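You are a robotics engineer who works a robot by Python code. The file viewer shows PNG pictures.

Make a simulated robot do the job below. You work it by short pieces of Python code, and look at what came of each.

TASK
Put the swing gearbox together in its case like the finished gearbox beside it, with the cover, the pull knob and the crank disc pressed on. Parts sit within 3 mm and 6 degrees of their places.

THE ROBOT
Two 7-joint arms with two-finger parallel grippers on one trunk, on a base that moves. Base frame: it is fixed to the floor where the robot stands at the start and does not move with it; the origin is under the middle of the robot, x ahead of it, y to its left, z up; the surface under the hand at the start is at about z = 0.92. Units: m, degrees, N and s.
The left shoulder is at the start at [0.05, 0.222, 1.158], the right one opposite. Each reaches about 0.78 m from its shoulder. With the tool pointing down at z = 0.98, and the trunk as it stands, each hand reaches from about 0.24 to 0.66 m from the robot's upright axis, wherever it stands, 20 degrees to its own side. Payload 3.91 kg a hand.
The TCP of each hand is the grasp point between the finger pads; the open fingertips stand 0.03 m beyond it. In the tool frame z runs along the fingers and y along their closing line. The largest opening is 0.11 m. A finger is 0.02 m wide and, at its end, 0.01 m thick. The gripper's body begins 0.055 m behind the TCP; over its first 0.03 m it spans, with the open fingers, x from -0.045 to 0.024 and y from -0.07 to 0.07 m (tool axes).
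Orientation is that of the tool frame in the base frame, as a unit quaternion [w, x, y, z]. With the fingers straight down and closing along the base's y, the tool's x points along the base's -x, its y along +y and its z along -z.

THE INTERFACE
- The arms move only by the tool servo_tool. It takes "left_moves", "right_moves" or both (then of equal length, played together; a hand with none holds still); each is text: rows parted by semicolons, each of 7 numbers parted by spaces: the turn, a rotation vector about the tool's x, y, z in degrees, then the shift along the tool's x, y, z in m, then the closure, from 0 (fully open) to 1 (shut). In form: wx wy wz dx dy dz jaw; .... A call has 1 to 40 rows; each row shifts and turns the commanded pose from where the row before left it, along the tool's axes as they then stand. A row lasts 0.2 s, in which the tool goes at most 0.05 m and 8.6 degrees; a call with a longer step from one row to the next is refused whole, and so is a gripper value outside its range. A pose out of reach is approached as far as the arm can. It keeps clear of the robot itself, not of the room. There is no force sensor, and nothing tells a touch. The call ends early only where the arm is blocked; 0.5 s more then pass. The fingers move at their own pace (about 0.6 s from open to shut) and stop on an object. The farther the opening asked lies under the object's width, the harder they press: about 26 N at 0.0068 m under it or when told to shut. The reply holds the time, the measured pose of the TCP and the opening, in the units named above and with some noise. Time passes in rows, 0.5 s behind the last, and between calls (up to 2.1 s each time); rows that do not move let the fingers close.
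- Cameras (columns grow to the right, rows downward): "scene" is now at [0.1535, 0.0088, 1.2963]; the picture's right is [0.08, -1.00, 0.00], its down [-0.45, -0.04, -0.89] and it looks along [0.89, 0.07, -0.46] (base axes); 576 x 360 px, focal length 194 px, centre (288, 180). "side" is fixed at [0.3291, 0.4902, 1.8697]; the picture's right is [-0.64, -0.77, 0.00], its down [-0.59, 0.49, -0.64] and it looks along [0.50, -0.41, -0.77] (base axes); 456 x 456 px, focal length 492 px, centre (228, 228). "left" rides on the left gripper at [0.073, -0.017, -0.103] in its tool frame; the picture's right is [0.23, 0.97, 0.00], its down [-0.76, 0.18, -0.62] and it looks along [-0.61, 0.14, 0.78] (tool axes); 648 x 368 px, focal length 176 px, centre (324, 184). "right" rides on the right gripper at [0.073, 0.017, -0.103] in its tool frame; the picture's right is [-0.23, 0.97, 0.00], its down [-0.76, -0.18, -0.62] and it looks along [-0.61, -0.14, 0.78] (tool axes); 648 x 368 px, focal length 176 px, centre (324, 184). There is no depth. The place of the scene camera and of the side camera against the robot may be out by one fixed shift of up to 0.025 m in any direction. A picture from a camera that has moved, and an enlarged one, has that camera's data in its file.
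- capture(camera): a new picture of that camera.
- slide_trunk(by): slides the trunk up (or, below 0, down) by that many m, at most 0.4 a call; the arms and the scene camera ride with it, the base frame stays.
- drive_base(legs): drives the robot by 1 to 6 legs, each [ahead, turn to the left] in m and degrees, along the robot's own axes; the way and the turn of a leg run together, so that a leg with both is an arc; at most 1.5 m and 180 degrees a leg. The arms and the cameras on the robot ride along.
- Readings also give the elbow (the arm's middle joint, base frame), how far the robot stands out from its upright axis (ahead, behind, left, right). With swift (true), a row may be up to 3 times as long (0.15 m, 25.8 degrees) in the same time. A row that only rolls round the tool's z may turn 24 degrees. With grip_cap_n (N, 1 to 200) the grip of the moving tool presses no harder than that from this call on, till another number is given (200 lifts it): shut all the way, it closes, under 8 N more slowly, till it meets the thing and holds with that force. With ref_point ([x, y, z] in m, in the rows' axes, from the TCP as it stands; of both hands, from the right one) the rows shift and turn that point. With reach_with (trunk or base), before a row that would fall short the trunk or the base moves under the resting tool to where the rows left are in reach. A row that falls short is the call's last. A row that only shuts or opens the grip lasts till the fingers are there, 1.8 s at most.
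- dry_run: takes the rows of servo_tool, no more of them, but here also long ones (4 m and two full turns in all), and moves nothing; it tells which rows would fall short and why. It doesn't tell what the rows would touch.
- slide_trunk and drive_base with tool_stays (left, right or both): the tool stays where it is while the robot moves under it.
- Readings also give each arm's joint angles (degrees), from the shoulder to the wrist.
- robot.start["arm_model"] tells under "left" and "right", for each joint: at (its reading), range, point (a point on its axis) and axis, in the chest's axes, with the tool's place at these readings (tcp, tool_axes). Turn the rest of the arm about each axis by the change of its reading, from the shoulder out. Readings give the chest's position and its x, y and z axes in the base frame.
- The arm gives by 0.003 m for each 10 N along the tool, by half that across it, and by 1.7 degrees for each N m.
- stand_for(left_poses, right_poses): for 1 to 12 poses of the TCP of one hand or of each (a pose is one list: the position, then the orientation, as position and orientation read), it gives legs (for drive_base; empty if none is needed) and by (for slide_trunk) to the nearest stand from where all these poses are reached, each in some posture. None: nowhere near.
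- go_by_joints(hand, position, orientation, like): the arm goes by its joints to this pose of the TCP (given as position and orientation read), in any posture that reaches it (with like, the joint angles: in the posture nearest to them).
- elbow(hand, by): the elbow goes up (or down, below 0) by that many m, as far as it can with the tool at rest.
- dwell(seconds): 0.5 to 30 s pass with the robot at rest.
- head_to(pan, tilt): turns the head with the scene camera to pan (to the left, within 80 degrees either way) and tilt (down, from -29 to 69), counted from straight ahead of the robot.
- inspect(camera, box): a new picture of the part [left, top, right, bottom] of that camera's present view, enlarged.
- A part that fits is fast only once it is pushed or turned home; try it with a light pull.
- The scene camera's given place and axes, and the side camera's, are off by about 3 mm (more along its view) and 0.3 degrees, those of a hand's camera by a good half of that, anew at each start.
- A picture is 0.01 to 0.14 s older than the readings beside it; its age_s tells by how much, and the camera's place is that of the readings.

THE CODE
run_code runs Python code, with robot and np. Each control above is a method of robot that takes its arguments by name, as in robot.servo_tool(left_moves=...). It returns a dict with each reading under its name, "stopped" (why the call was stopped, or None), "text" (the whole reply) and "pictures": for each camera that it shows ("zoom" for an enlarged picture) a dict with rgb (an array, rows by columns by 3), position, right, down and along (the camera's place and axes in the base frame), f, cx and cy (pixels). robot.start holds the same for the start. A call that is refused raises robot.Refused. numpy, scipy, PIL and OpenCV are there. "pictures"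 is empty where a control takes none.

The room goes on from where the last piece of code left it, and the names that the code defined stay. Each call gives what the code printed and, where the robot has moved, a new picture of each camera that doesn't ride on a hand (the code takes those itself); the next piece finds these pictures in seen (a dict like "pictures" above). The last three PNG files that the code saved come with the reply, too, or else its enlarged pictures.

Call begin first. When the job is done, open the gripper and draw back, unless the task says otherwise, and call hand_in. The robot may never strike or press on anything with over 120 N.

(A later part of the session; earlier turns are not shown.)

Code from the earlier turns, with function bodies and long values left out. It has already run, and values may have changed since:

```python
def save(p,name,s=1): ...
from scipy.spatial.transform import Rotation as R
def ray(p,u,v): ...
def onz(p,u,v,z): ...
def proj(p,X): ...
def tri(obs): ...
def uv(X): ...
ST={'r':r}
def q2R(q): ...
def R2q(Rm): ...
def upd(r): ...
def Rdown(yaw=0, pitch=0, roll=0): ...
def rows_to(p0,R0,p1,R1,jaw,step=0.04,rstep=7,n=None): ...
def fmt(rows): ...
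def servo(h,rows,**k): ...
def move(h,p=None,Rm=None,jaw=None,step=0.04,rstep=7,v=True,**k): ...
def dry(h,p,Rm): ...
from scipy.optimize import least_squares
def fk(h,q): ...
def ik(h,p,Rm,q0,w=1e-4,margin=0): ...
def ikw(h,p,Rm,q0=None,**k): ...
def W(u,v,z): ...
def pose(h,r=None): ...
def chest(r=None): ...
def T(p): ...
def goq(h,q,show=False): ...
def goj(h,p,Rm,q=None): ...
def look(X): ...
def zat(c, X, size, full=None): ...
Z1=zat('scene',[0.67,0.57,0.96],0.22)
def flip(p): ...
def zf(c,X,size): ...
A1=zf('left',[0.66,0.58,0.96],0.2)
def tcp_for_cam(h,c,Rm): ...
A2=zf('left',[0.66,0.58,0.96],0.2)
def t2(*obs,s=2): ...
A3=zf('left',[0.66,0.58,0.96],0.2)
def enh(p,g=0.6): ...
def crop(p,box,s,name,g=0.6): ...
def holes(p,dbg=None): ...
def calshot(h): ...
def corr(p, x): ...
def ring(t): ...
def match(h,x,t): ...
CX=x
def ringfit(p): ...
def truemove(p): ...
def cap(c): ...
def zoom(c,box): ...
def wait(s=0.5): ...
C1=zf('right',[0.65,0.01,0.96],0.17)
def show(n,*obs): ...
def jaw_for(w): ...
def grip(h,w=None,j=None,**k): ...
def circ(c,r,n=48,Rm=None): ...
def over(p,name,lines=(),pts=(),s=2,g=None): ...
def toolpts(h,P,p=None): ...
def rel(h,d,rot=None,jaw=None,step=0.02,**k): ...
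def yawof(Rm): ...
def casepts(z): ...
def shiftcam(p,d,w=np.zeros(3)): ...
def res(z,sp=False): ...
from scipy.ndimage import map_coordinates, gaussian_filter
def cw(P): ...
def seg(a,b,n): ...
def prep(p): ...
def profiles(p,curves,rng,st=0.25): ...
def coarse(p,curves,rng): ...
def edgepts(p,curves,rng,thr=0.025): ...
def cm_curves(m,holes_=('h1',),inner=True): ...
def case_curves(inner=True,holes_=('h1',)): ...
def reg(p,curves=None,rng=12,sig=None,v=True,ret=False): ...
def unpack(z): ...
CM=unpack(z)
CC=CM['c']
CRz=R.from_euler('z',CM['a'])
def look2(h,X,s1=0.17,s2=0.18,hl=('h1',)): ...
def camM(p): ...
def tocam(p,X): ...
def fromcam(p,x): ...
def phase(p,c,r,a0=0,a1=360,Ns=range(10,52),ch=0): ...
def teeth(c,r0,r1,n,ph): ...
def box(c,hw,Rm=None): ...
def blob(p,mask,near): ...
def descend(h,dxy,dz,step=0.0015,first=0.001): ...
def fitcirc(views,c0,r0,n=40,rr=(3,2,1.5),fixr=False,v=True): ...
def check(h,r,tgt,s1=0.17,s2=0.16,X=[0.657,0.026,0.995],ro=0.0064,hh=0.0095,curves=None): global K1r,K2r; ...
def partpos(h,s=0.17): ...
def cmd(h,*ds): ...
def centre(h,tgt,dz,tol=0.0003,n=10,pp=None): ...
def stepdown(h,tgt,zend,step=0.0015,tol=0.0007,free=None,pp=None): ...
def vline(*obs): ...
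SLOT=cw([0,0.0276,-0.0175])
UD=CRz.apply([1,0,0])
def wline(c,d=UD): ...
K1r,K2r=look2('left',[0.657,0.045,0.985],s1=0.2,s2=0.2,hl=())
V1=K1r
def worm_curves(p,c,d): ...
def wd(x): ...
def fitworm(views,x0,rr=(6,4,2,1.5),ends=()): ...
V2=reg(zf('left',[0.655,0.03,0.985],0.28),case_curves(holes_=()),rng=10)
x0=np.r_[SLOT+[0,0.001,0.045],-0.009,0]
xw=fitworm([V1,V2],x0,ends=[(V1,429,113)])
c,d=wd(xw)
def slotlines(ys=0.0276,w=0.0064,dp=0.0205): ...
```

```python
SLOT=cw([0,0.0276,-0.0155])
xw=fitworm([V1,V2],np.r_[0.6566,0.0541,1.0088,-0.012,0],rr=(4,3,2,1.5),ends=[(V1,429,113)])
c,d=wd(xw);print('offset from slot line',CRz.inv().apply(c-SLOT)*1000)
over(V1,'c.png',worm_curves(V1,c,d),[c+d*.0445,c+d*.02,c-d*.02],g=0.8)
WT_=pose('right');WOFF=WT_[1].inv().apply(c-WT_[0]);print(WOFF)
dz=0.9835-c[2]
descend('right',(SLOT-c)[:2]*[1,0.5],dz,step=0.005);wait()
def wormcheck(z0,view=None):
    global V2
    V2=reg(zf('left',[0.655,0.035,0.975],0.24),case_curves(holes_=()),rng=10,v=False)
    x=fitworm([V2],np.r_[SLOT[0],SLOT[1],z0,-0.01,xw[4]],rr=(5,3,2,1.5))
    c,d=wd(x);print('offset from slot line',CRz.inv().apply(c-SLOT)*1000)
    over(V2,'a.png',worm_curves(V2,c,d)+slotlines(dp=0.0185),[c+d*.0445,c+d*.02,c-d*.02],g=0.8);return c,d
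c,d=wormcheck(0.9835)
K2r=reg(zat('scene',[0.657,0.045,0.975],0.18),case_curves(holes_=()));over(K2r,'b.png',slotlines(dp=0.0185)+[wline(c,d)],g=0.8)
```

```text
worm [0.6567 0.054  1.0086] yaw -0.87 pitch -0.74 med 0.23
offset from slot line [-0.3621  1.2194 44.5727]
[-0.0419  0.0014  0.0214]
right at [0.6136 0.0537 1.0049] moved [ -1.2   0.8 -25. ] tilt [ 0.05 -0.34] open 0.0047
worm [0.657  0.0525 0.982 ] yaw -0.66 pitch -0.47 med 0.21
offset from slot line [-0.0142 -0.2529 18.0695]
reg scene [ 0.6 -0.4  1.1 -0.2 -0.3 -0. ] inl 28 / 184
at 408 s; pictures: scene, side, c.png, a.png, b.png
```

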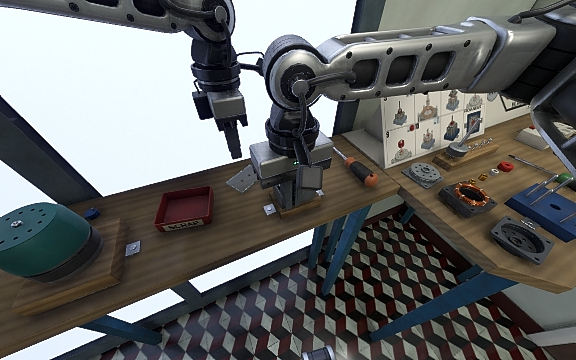

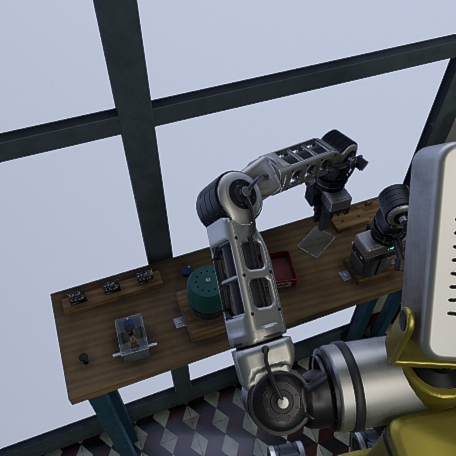

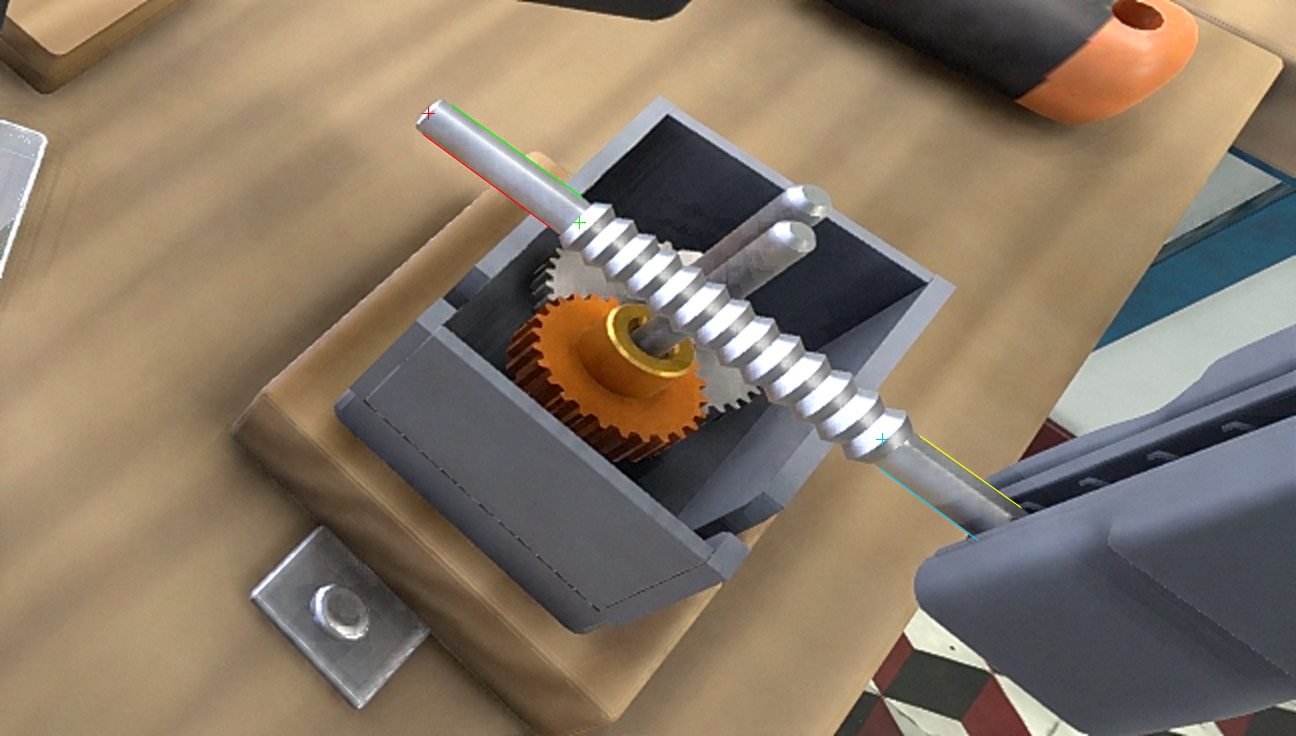

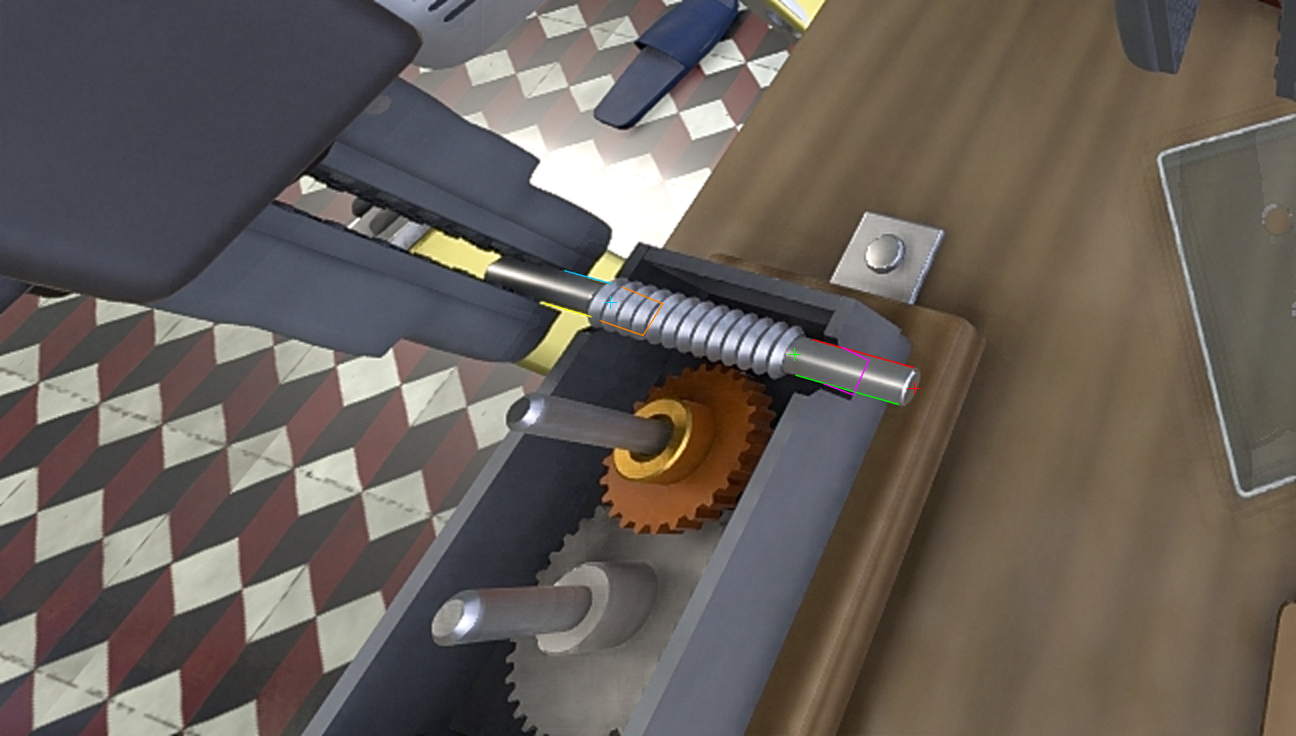

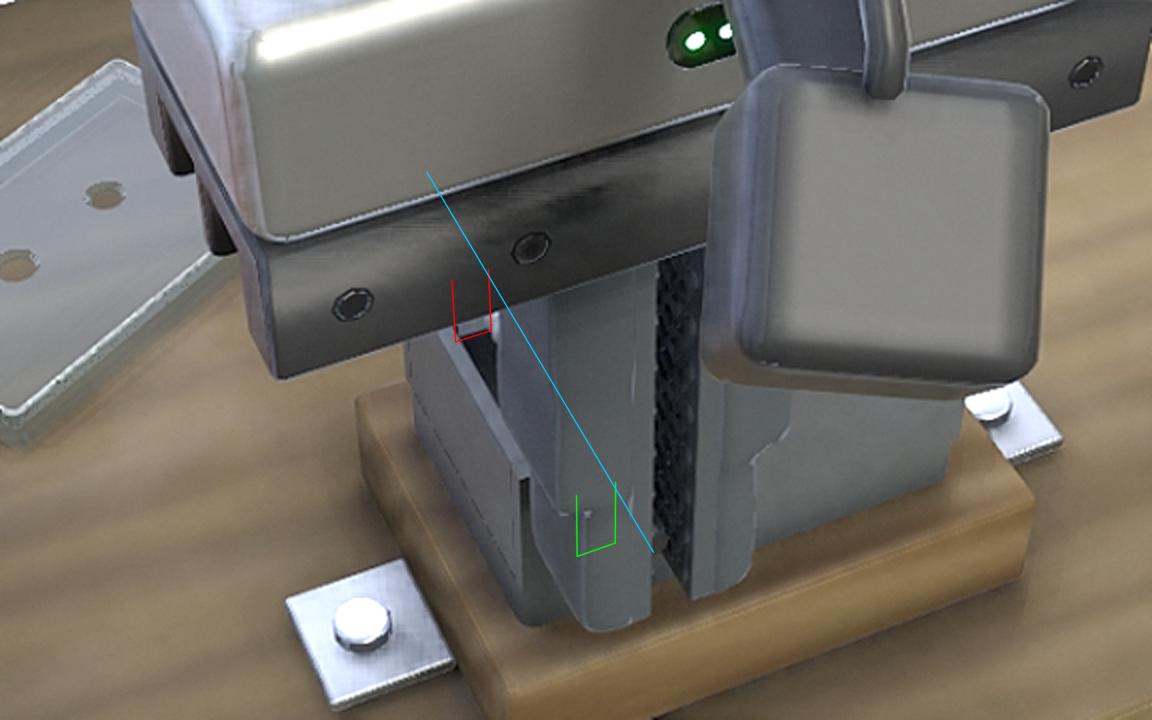

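```python
z0=pose('right')[0][2]
for i in range(3): cmd('right',(0,0,-0.0015),(0,0,-0.0015))
wait();print(pose('right')[0]);c,d=wormcheck(0.9745)
import shutil;shutil.copy('a.png','c.png')
for i in range(2): cmd('right',(0,0,-0.0015),(0,0,-0.0015))
wait();print(pose('right')[0]);c,d=wormcheck(0.9685)
```

```text
[0.6149 0.0526 0.996 ]
worm [0.657  0.0522 0.9742] yaw -0.93 pitch -0.06 med 0.2
offset from slot line [-0.0059 -0.5236 10.2358]
[0.6147 0.053  0.9894]
worm [0.657  0.0523 0.9674] yaw -0.96 pitch -0.38 med 0.27
offset from slot line [-0.0079 -0.4752  3.4052]
at 413 s; pictures: scene, side, c.png, a.png
```

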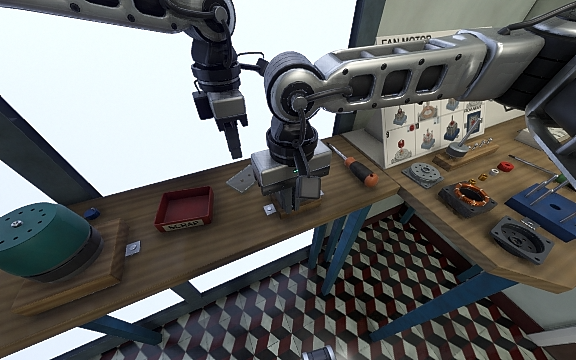

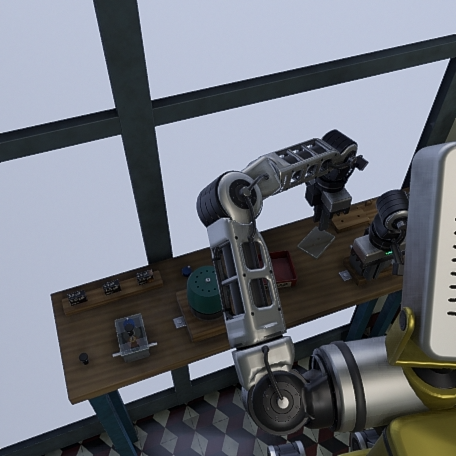

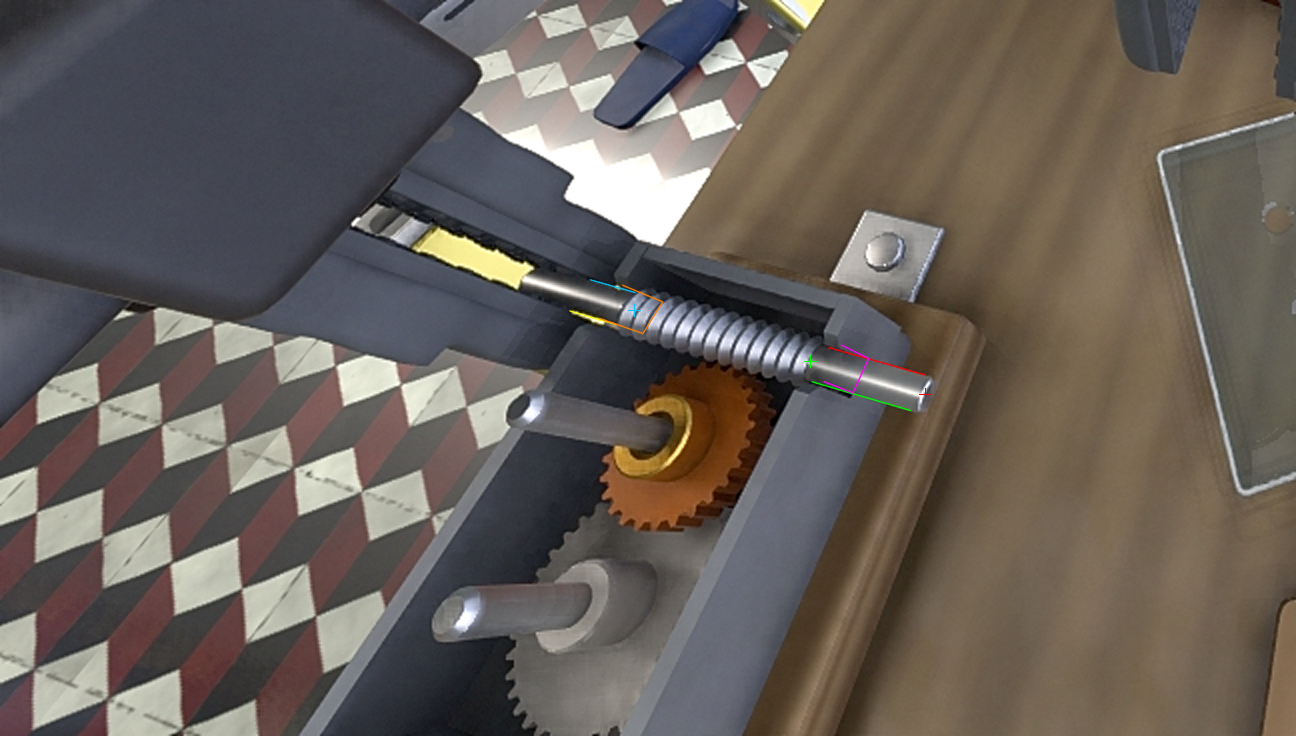

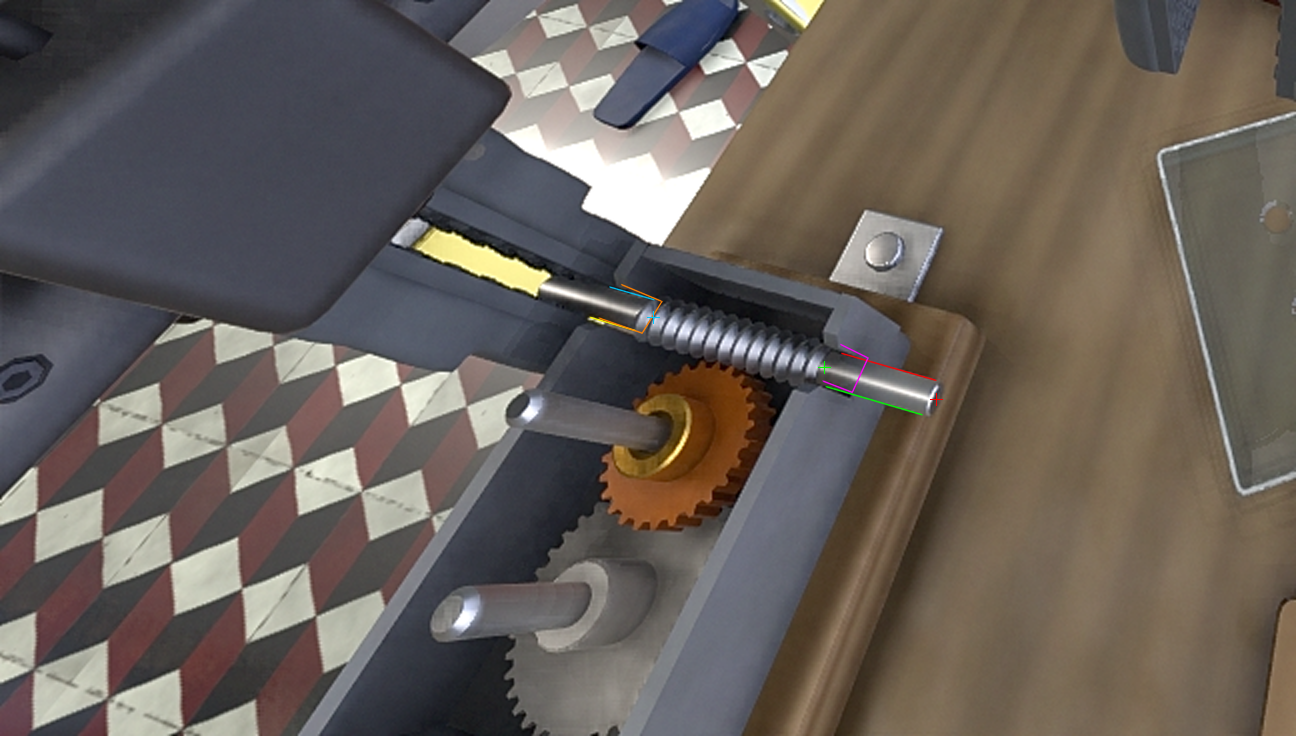

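```python
cmd('right',(0,0,-0.0015),(0,0,-0.0015));wait();print(pose('right')[0])
cmd('right',(0,0,-0.001),(0,0,-0.0008));wait();print(pose('right')[0]);c,d=wormcheck(0.964);shutil.copy('a.png','c.png')
grip('right',0.016);wait()
rel('right',[-0.004,0,0.05],step=0.01)
move('right',[0.57,-0.12,1.12],Rdown(-20));wait()
V2=reg(zf('left',[0.655,0.035,0.975],0.24),case_curves(holes_=()),rng=10,v=False)
K2r=reg(zat('scene',[0.657,0.035,0.975],0.17),case_curves(holes_=()))
for p,n in[(V2,'a.png'),(K2r,'b.png')]: over(p,n,[wline(SLOT)],list(wline(SLOT)),g=0.8)
```

```text
[0.6147 0.0532 0.9863]
[0.6147 0.0532 0.986 ]
worm [0.657  0.0522 0.9641] yaw -1.09 pitch -0.09 med 0.14
offset from slot line [-0.0047 -0.5699  0.0797]
right opening 0.0156
right at [0.6091 0.0536 1.0353] tilt [0.34 0.05] yaw -0.5 open 0.0156
right at [ 0.5719 -0.1177  1.122 ] err mm [1.9 2.3 2. ] rot err [0.   0.23 0.22] open 0.0156
reg scene [-0.6 -0.9 -0.8  0.1  0.2 -0.5] inl 174 / 184
at 420 s; pictures: scene, side, c.png, a.png, b.png
```

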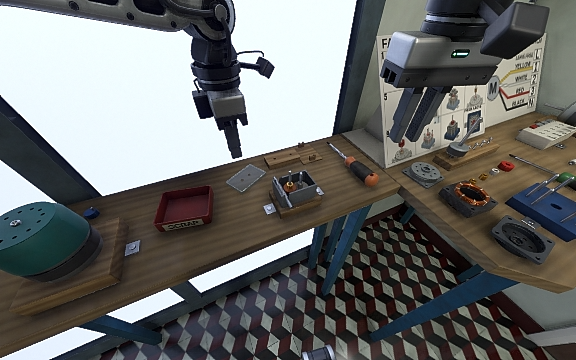

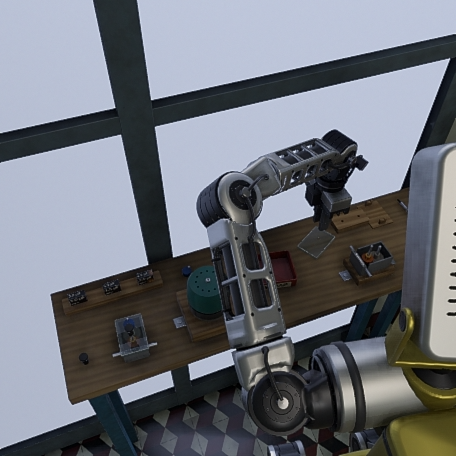

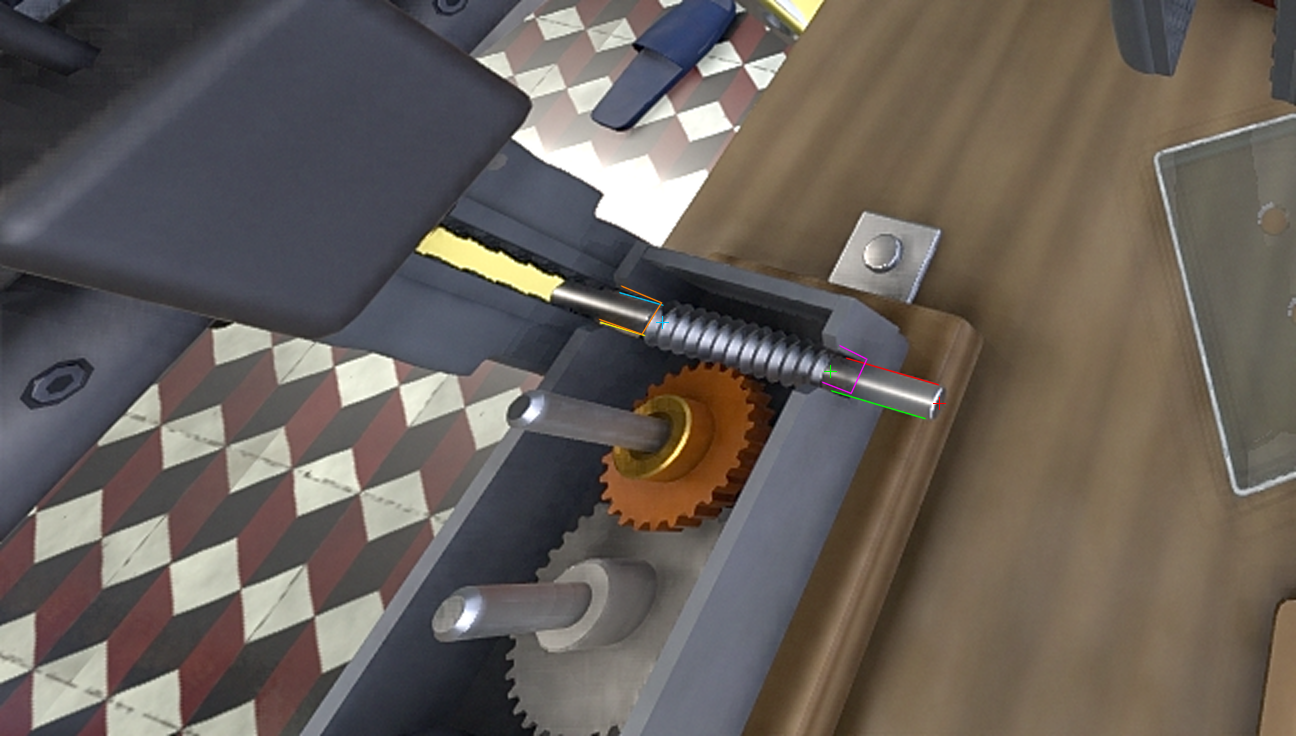

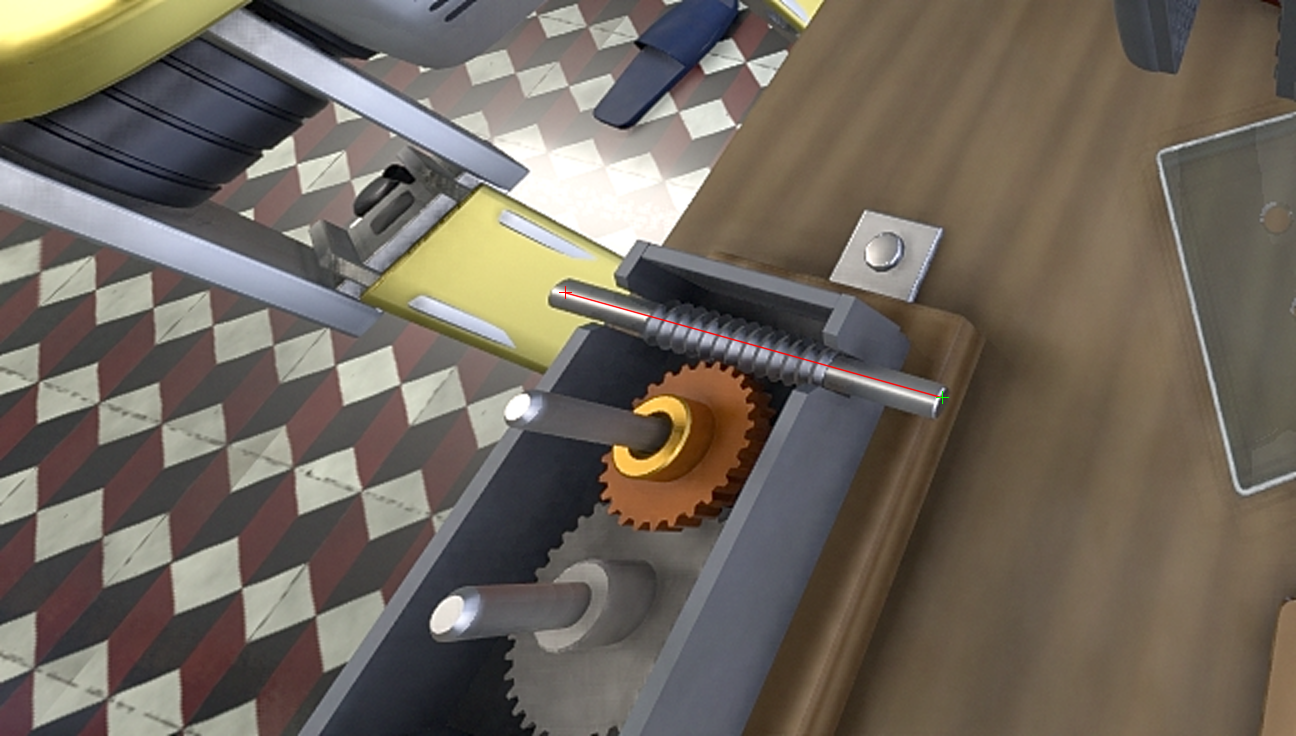

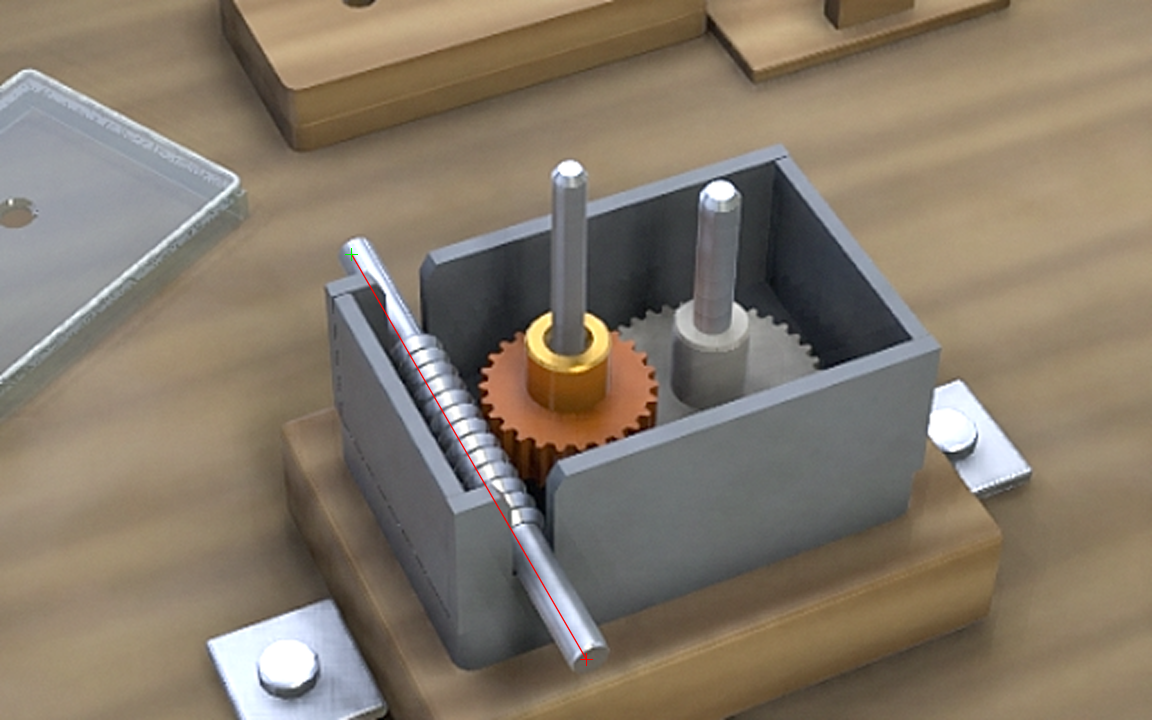

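```python
wf=show('far',(V2,937,403),(K2r,355,250));wn=show('near',(V2,556,293),(K2r,591,657))
print('worm in case frame',CRz.inv().apply(wf-CC)*1000,CRz.inv().apply(wn-CC)*1000)
move('left',[0.72,0.20,1.13],Rdown(45))
move('left',[0.66,0.55,1.13],Rdown(20))
move('left',[0.66,0.58,1.075],Rdown(84));wait()
RA=zf('left',[0.668,0.58,0.96],0.19);save(enh(RA,.7),'a.png',2)
move('left',[0.66,0.585,1.075],Rdown(160));wait()
RB=zf('left',[0.668,0.58,0.96],0.2);save(enh(RB,.7),'b.png',2)
look([0.66,0.58,0.96]);wait()
move('left',[0.66,0.66,1.085],Rdown(60));wait()
RC=zat('scene',[0.668,0.59,0.965],0.2);save(enh(RC,.7),'c.png',2)
```

```text
far [0.7013 0.0515 0.965 ] [[1.0, -1.0], [2.0, -1.0]]
near [0.6117 0.0527 0.9654] [[1.0, -1.0], [1.0, -1.0]]
worm in case frame [ 44.3183  26.7629 -14.4498] [-45.3328  27.1624 -14.0894]
left at [0.7188 0.199  1.1312] err mm [-1.2 -1.   1.2] rot err [0.   0.   0.32] open 0.0167
left at [0.6674 0.5331 1.1297] err mm [  7.4 -16.9  -0.3] rot err [-0.03 -0.25  1.02] open 0.0167
left at [0.6668 0.5354 1.1265] err mm [  6.8 -44.6  51.5] rot err [  0.21  -0.32 -59.54] open 0.0167
left at [0.6675 0.5369 1.1232] err mm [  7.5 -48.1  48.2] rot err [   0.57   -0.01 -128.64] open 0.0167
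left at [0.6687 0.5391 1.123 ] err mm [   8.7 -120.9   38. ] rot err [  0.06  -0.25 -28.17] open 0.0167
at 430 s; pictures: scene, side, a.png, b.png, c.png
```

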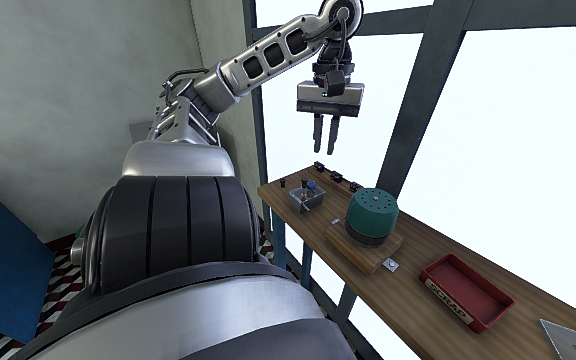

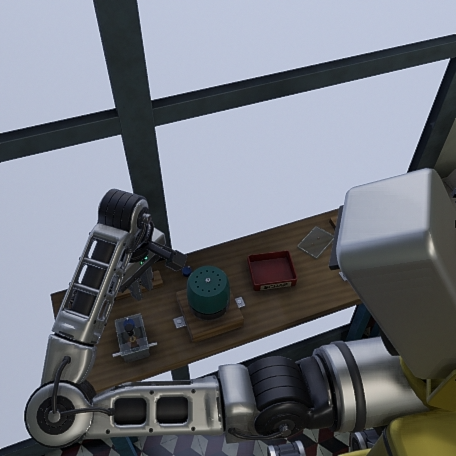

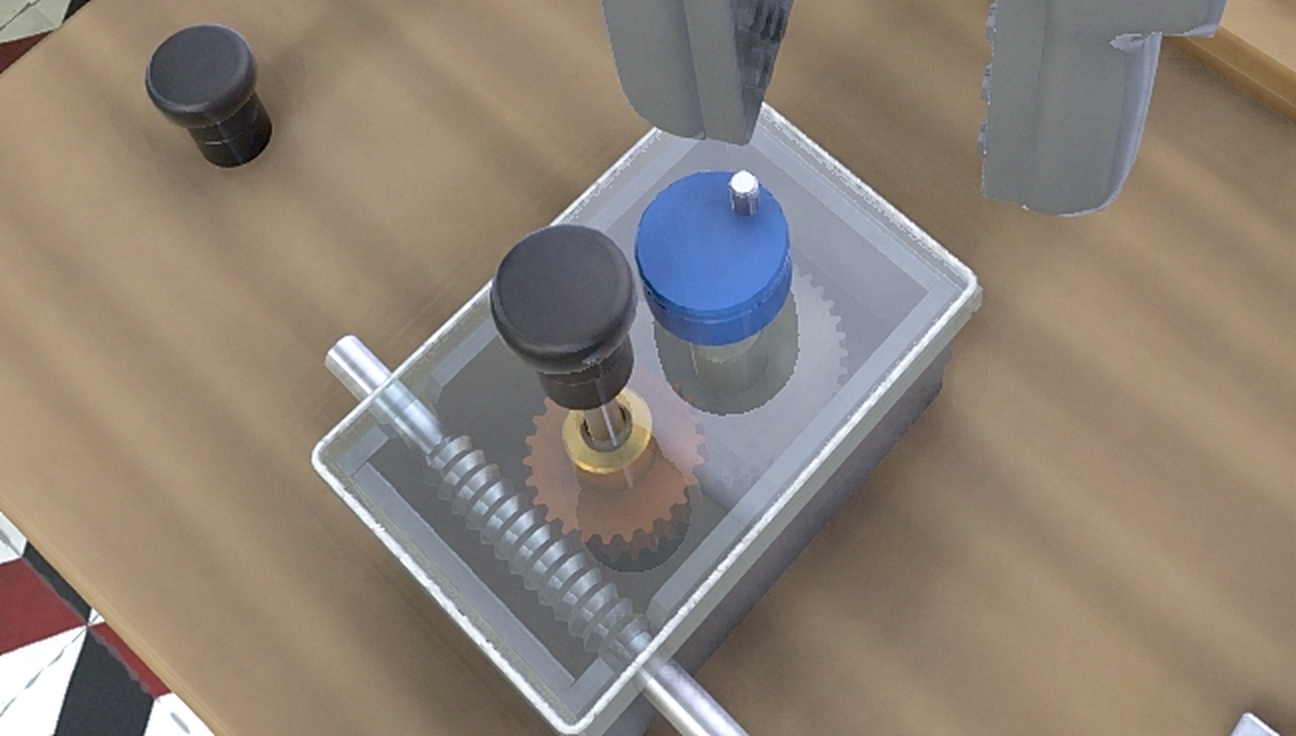

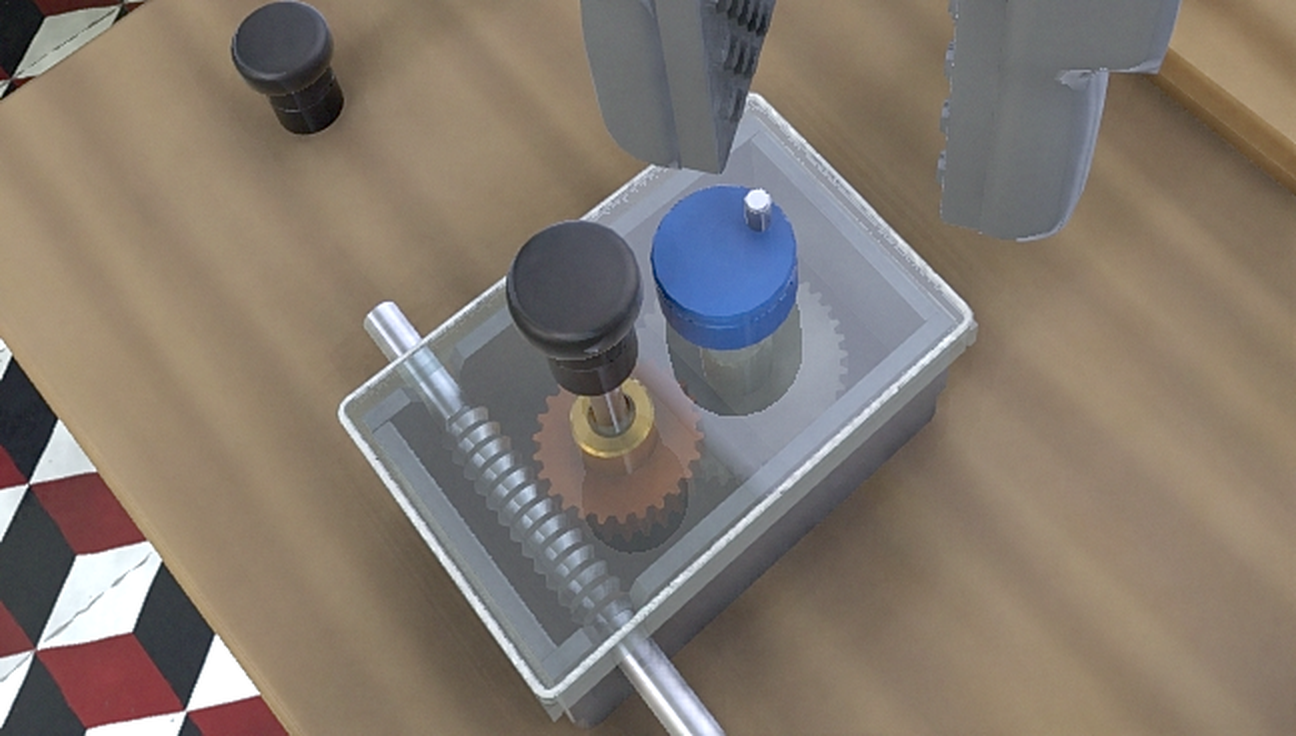

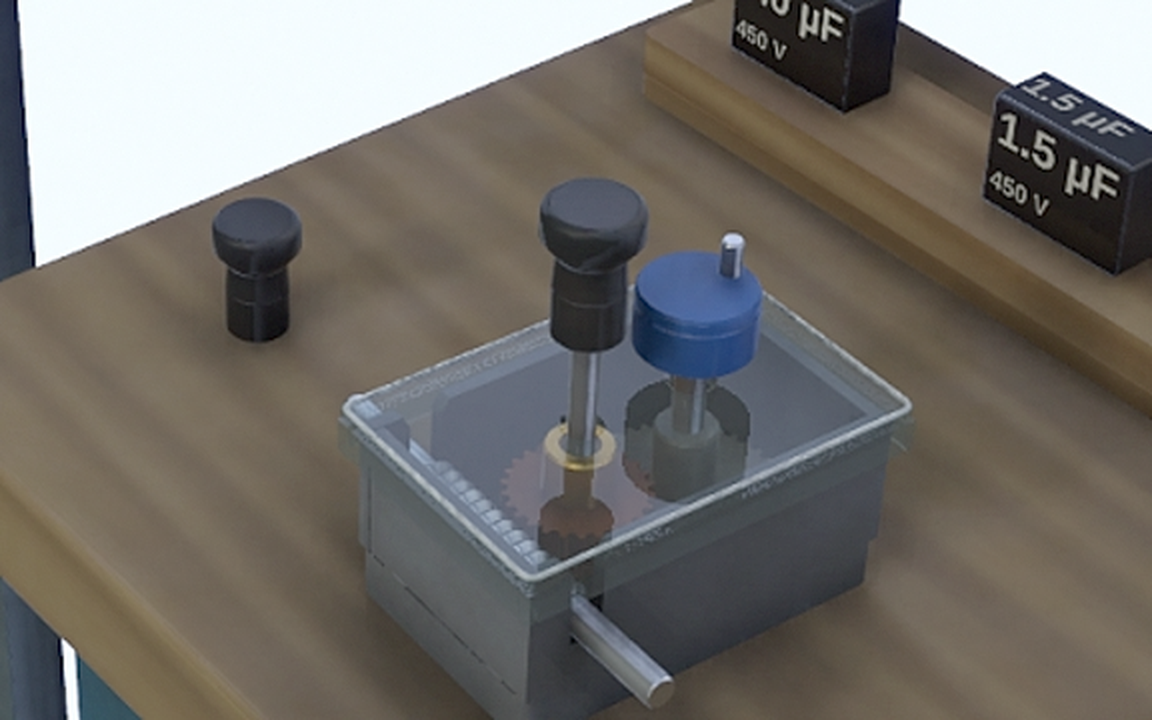

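```python
print(ST['r']['left_joint angles'],ST['r']['left_elbow'])
dry('left',[0.66,0.60,1.10],Rdown(40))
print(A1.get('cam'))
def fixA(p): return flip(corr(flip(p),CX['left']))
A1c,A2c,A3c=fixA(A1),fixA(A2),fixA(A3)
RCr=shiftcam(RC,np.array([-0.6,-0.9,-0.8])*1e-3);Z1c=shiftcam(corr(Z1,CX['scene']),np.array([-0.4,-1.2,-0.9])*1e-3)
RO=[(A1c,dict(pin=(701,111),knob=(635,275),FL=(398,533),FR=(768,670),BL=(585,28),BR=(885,108),wl=(349,421),wr=(897,610),orange=(645,402),blue=(688,172))),
(A2c,dict(pin=(632,91),knob=(724,172),FL=(520,568),FR=(905,550),BL=(415,109),BR=(720,101),wl=(364,536),wr=(944,509),bush=(644,375),orange=(632,412))),
(A3c,dict(pin=(776,146),knob=(681,135),FL=(374,392),FR=(675,640),BR=(947,294),wl=(358,358),bush=(641,396),orange=(632,440),blue=(750,205))),
(RA,dict(pin=(743,181),knob=(563,282),FL=(311,457),BR=(979,282),wl=(338,346),bush=(607,430),orange=(615,457),blue=(713,240))),
(RB,dict(pin=(758,199),knob=(575,278),FL=(337,411),FR=(548,700),BR=(974,321),wl=(377,310),bush=(612,419),orange=(617,446),blue=(724,250))),
(RCr,dict(pin=(733,240),knob=(594,204),FL=(341,408),FR=(531,582),BR=(913,406),wr=(661,692),bush=(580,444),blue=(699,286))),
(Z1c,dict(pin=(640,158),knob=(533,149),FL=(304,364),FR=(522,497),BR=(807,282),wr=(648,573),bush=(528,362),blue=(617,202)))]
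names=sorted({k for p,o in RO for k in o});X0=np.array([t2(*[(p,*o[k]) for p,o in RO if k in o])[0] for k in names])
def res(z,sp=False):
    X=z[:3*len(names)].reshape(-1,3);c=z[3*len(names):].reshape(-1,6);o=[]
    for (p,ob),x in zip(RO,c):
        q=shiftcam(p,x[:3],x[3:]);o.append(np.array([proj(q,X[names.index(k)])*2-v for k,v in ob.items()]))
    return o if sp else np.r_[np.concatenate(o).ravel()/2,c[:,:3].ravel()/0.001,c[:,3:].ravel()/0.0015]
s=least_squares(res,np.r_[X0.ravel(),np.zeros(6*len(RO))],x_scale=1e-3,loss='soft_l1',f_scale=2)
RX=dict(zip(names,s.x[:3*len(names)].reshape(-1,3)));print([np.abs(o).max().round(1) for o in res(s.x,True)])
RV=[shiftcam(p,x[:3],x[3:]) for (p,o),x in zip(RO,s.x[3*len(names):].reshape(-1,6))]
rc=(RX['FL']+RX['FR']+RX['BL']+RX['BR'])/4;ey=RX['FL']+RX['FR']-RX['BL']-RX['BR'];ey[2]=0;ey/=np.linalg.norm(ey);ex=np.cross(ey,[0,0,1])
print(rc,ey)
for k in names: d=RX[k]-rc;print(k,np.array([d@ex,d@ey,d[2]]).round(4)*1000)
```

```text
[163.9, 87.3, -134.1, 114.2, -74.6, 115.5, -107.0] [0.6586, 0.5098, 1.1857]
left hand would fall short: row 1, 2, 3, 4, 5, 6, 7, 8 (row 1: joint 1, 6 at its end (1 is at the shoulder); short by 0.007 m and 1.0 degrees; another posture of the arm reaches the last pose; with reach_with the robot looks for a place from which the rows are in reach)
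left
[np.float64(4.7), np.float64(3.8), np.float64(4.5), np.float64(2.7), np.float64(3.0), np.float64(2.2), np.float64(4.9)]
[0.6701 0.5793 0.9597] [-0.9976  0.0687  0.    ]
BL [ 27.5 -41.7   0.2]
BR [-27.5 -40.9   0.3]
FL [27.5 41.2 -0.6]
FR [-27.5  41.4   0.1]
blue [ -0.1 -14.2  19.9]
bush [-0.2 10.3 -4.2]
knob [ 0.3  9.5 45.4]
orange [ -0.4  11.  -14. ]
pin [  0.2 -21.3  26.8]
wl [ 45.5  27.2 -17.4]
wr [-45.3  27.4 -17. ]
at 430 s; pictures: scene, side
```

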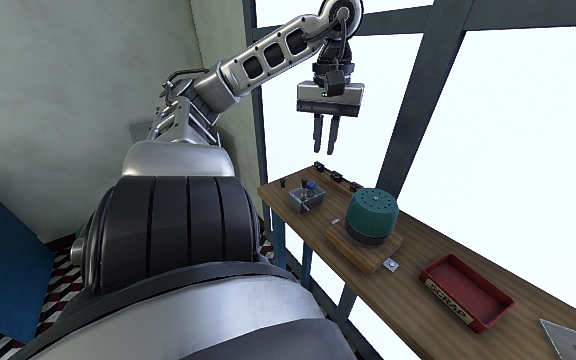

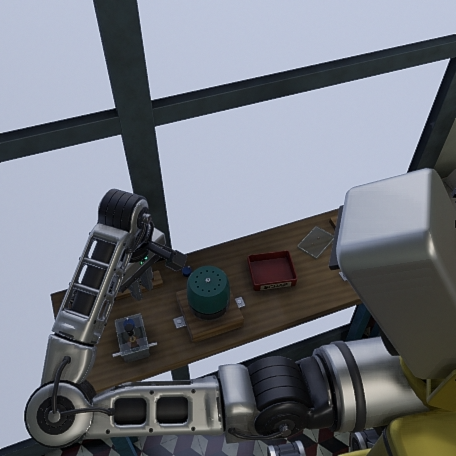

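```python
_move=move
def move(h,p=None,Rm=None,**k):
    r=_move(h,p,Rm,**k)
    for l in r['text'].split('\n'):
        if 'out of reach' in l: print('!!',l);raise RuntimeError('short')
    return r
move('left',[0.72,0.40,1.12],Rdown(20))
move('left',[0.72,0.22,1.10],Rdown(0))
r=upd(robot.slide_trunk(by=0.04));print(r['chest position'],r['left_joint angles'],pose('left')[0],pose('right')[0])
COV=np.array([0.7665,0.1005,0.929])
move('left',[0.765,0.102,1.04],Rdown(-58),jaw=jaw_for(0.072));wait()
print(ST['r']['left_joint angles'])
look(COV);wait()
E3=zf('left',COV,0.2);save(enh(E3,.8),'a.png',2)
E4=zat('scene',COV+[0,0,0.005],0.17);save(enh(E4,.8),'b.png',2)
```

```text
left at [0.7184 0.4002 1.1199] err mm [-1.6  0.2 -0.1] rot err [ 0.1   0.4  -0.01] open 0.0167
left at [0.7215 0.2178 1.0993] err mm [ 1.5 -2.2 -0.7] rot err [ 0.04 -0.23 -0.03] open 0.0167
[0.334, 0.1005, 1.1995] [127.8, 28.7, -114.1, 98.8, -58.5, 82.2, -107.1] [0.7215 0.2172 1.1386] [ 0.5721 -0.1169  1.1597]
left at [0.7649 0.1027 1.041 ] err mm [-0.1  0.7  1. ] rot err [-0.19 -0.18 -0.1 ] open 0.0724
[106.6, 7.9, -108.9, 73.8, -69.4, 79.2, -164.8]
at 440 s; pictures: scene, side, a.png, b.png
```

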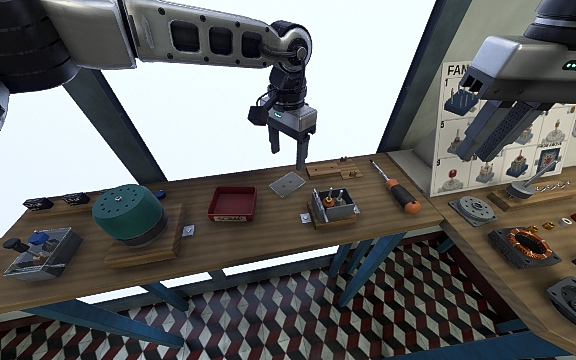

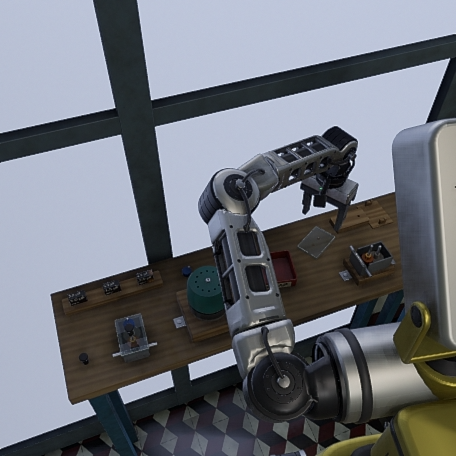

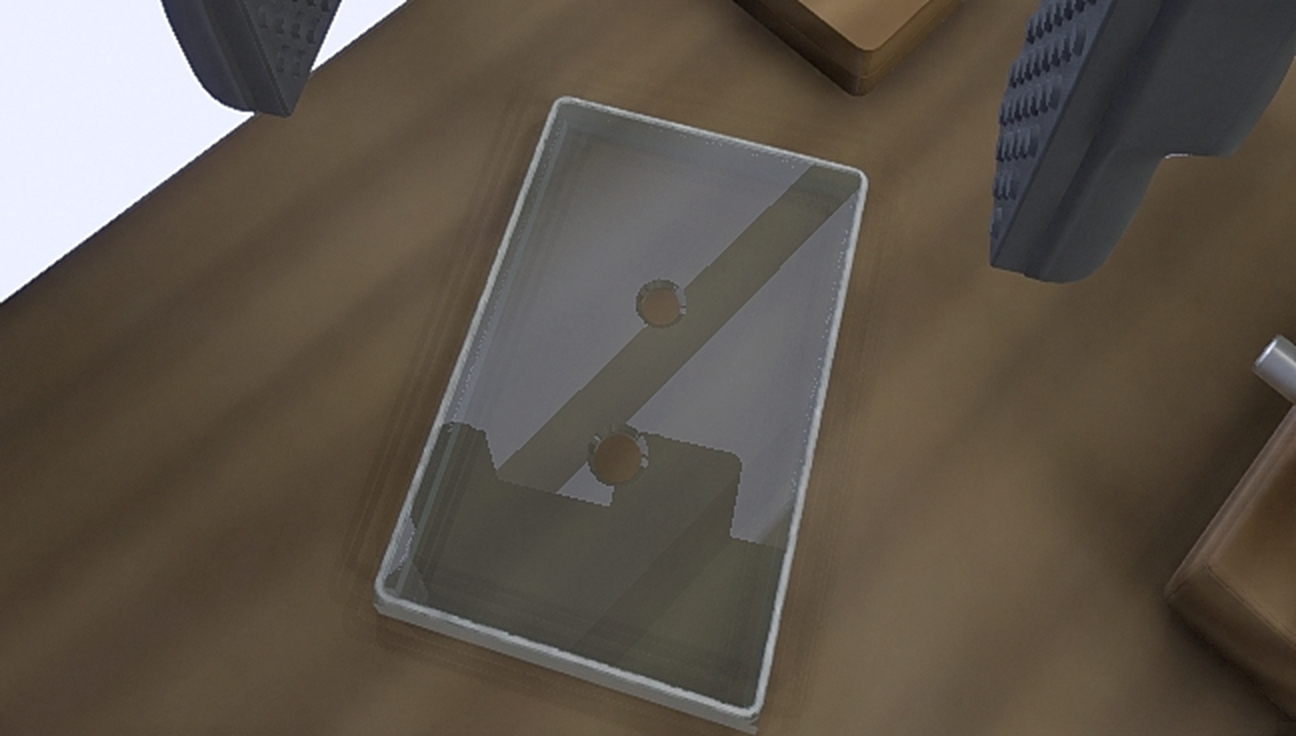

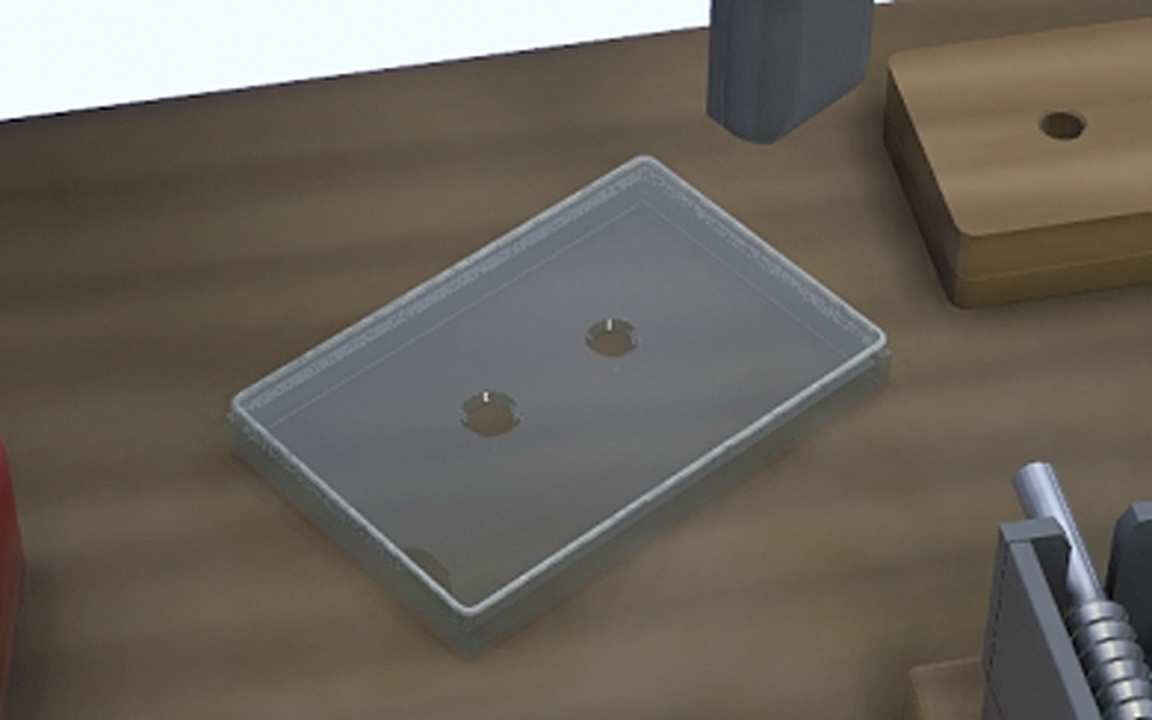

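```python
def ridgepts(p,curves,rng,thr=0.06):
    lg=sum(prep(p))/3;Ps=[];Ns=[]
    for c in curves:
        P=proj(p,c);tn=np.gradient(P,axis=0);tn/=np.linalg.norm(tn,axis=1)[:,None]+1e-9;Ps.append(P);Ns.append(np.c_[-tn[:,1],tn[:,0]])
    P=np.concatenate(Ps);N=np.concatenate(Ns);st=.25;m=14;s_=np.arange(-rng-m*st,rng+m*st+.01,st)
    Q=P[:,None]+N[:,None]*s_[None,:,None];v=map_coordinates(lg,[Q[...,1]-.5,Q[...,0]-.5],order=1,mode='nearest');v=gaussian_filter(v,(0,2))
    rd=np.minimum(v[:,m:-m]-v[:,:-2*m],v[:,m:-m]-v[:,2*m:])+0.5*(v[:,m:-m]-(v[:,:-2*m]+v[:,2*m:])/2);s2=s_[m:-m];j=rd.argmax(1)
    H,Wd=lg.shape;ok=(rd.max(1)>thr)&(j>0)&(j<len(s2)-1)&(P[:,0]>4)&(P[:,0]<Wd-4)&(P[:,1]>4)&(P[:,1]<H-4)
    return P+N*s2[j][:,None],N,ok
def covR(x): return R.from_rotvec([x[4],x[5],0])*R.from_euler('z',x[3])
def cov_curves(x,dims):
    w,l=dims[0]/2,dims[1]/2;o=[]
    for s_ in(1,-1): o+=[seg((s_*w,-l+.003,0),(s_*w,l-.003,0),36),seg((-w+.003,s_*l,0),(w-.003,s_*l,0),24)]
    return [x[:3]+covR(x).apply(c) for c in o]
def fitcover(views,x0,dims,free_dims=False,rr=(6,4,2,1.5),tiltsig=0.02,v=True):
    z=np.r_[x0,dims];x0=np.array(x0)
    for k in rr:
        D=[ridgepts(p,cov_curves(z[:6],z[6:]),k) for p in views]
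        f=lambda z:np.concatenate([((proj(p,np.concatenate(cov_curves(z[:6],z[6:])))-E)*N).sum(1)[ok] for p,(E,N,ok) in zip(views,D)])
        for it in range(2):
            w=1/np.sqrt(1+(f(z)/(0.3*k))**2)
            z=least_squares(lambda z:np.r_[f(z)*w,(z[:3]-x0[:3])/0.005,(z[4:6]-x0[4:6])/tiltsig,(z[6:]-dims)/(0.002 if free_dims else 1e-6)],z,x_scale=1e-3).x
    if v: print('cover',z[:3],'rot',np.degrees(z[3:6]).round(2),z[6:]*1000,'med',np.median(np.abs(f(z))).round(2),len(f(z)))
    return z[:6],z[6:]
cs=[t2((E3,*a),(E4,*b))[0] for a,b in[((560,95),(645,152)),((870,175),(891,340)),((760,720),(470,616)),((374,593),(228,402))]]
c0=np.mean(cs,0);ey=cs[0]+cs[1]-cs[2]-cs[3];yaw0=np.arctan2(ey[1],ey[0])-np.pi/2;print(c0,np.degrees(yaw0)+90)
xc,CD=fitcover([E3,E4],np.r_[c0,yaw0,0,0],np.array([0.054,0.082]),free_dims=True,tiltsig=0.001)
hs=t2((E3,661,303),(E4,611,337))[0];hb=t2((E3,618,455),(E4,490,413))[0]
print('holes',covR(xc).inv().apply(hs-xc[:3])*1000,covR(xc).inv().apply(hb-xc[:3])*1000)
over(E3,'a.png',cov_curves(xc,CD),g=0.8)
```

```text
[0.7658 0.1018 0.9323] -61.873647194193694
cover [0.7661 0.1016 0.9322] rot [-151.24   -0.01   -0.02] [53.8676 81.1404] med 0.28 215
holes [-0.1257  9.5615  0.4198] [ -0.1568 -13.9966   0.0767]
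at 440 s; pictures: a.png
```

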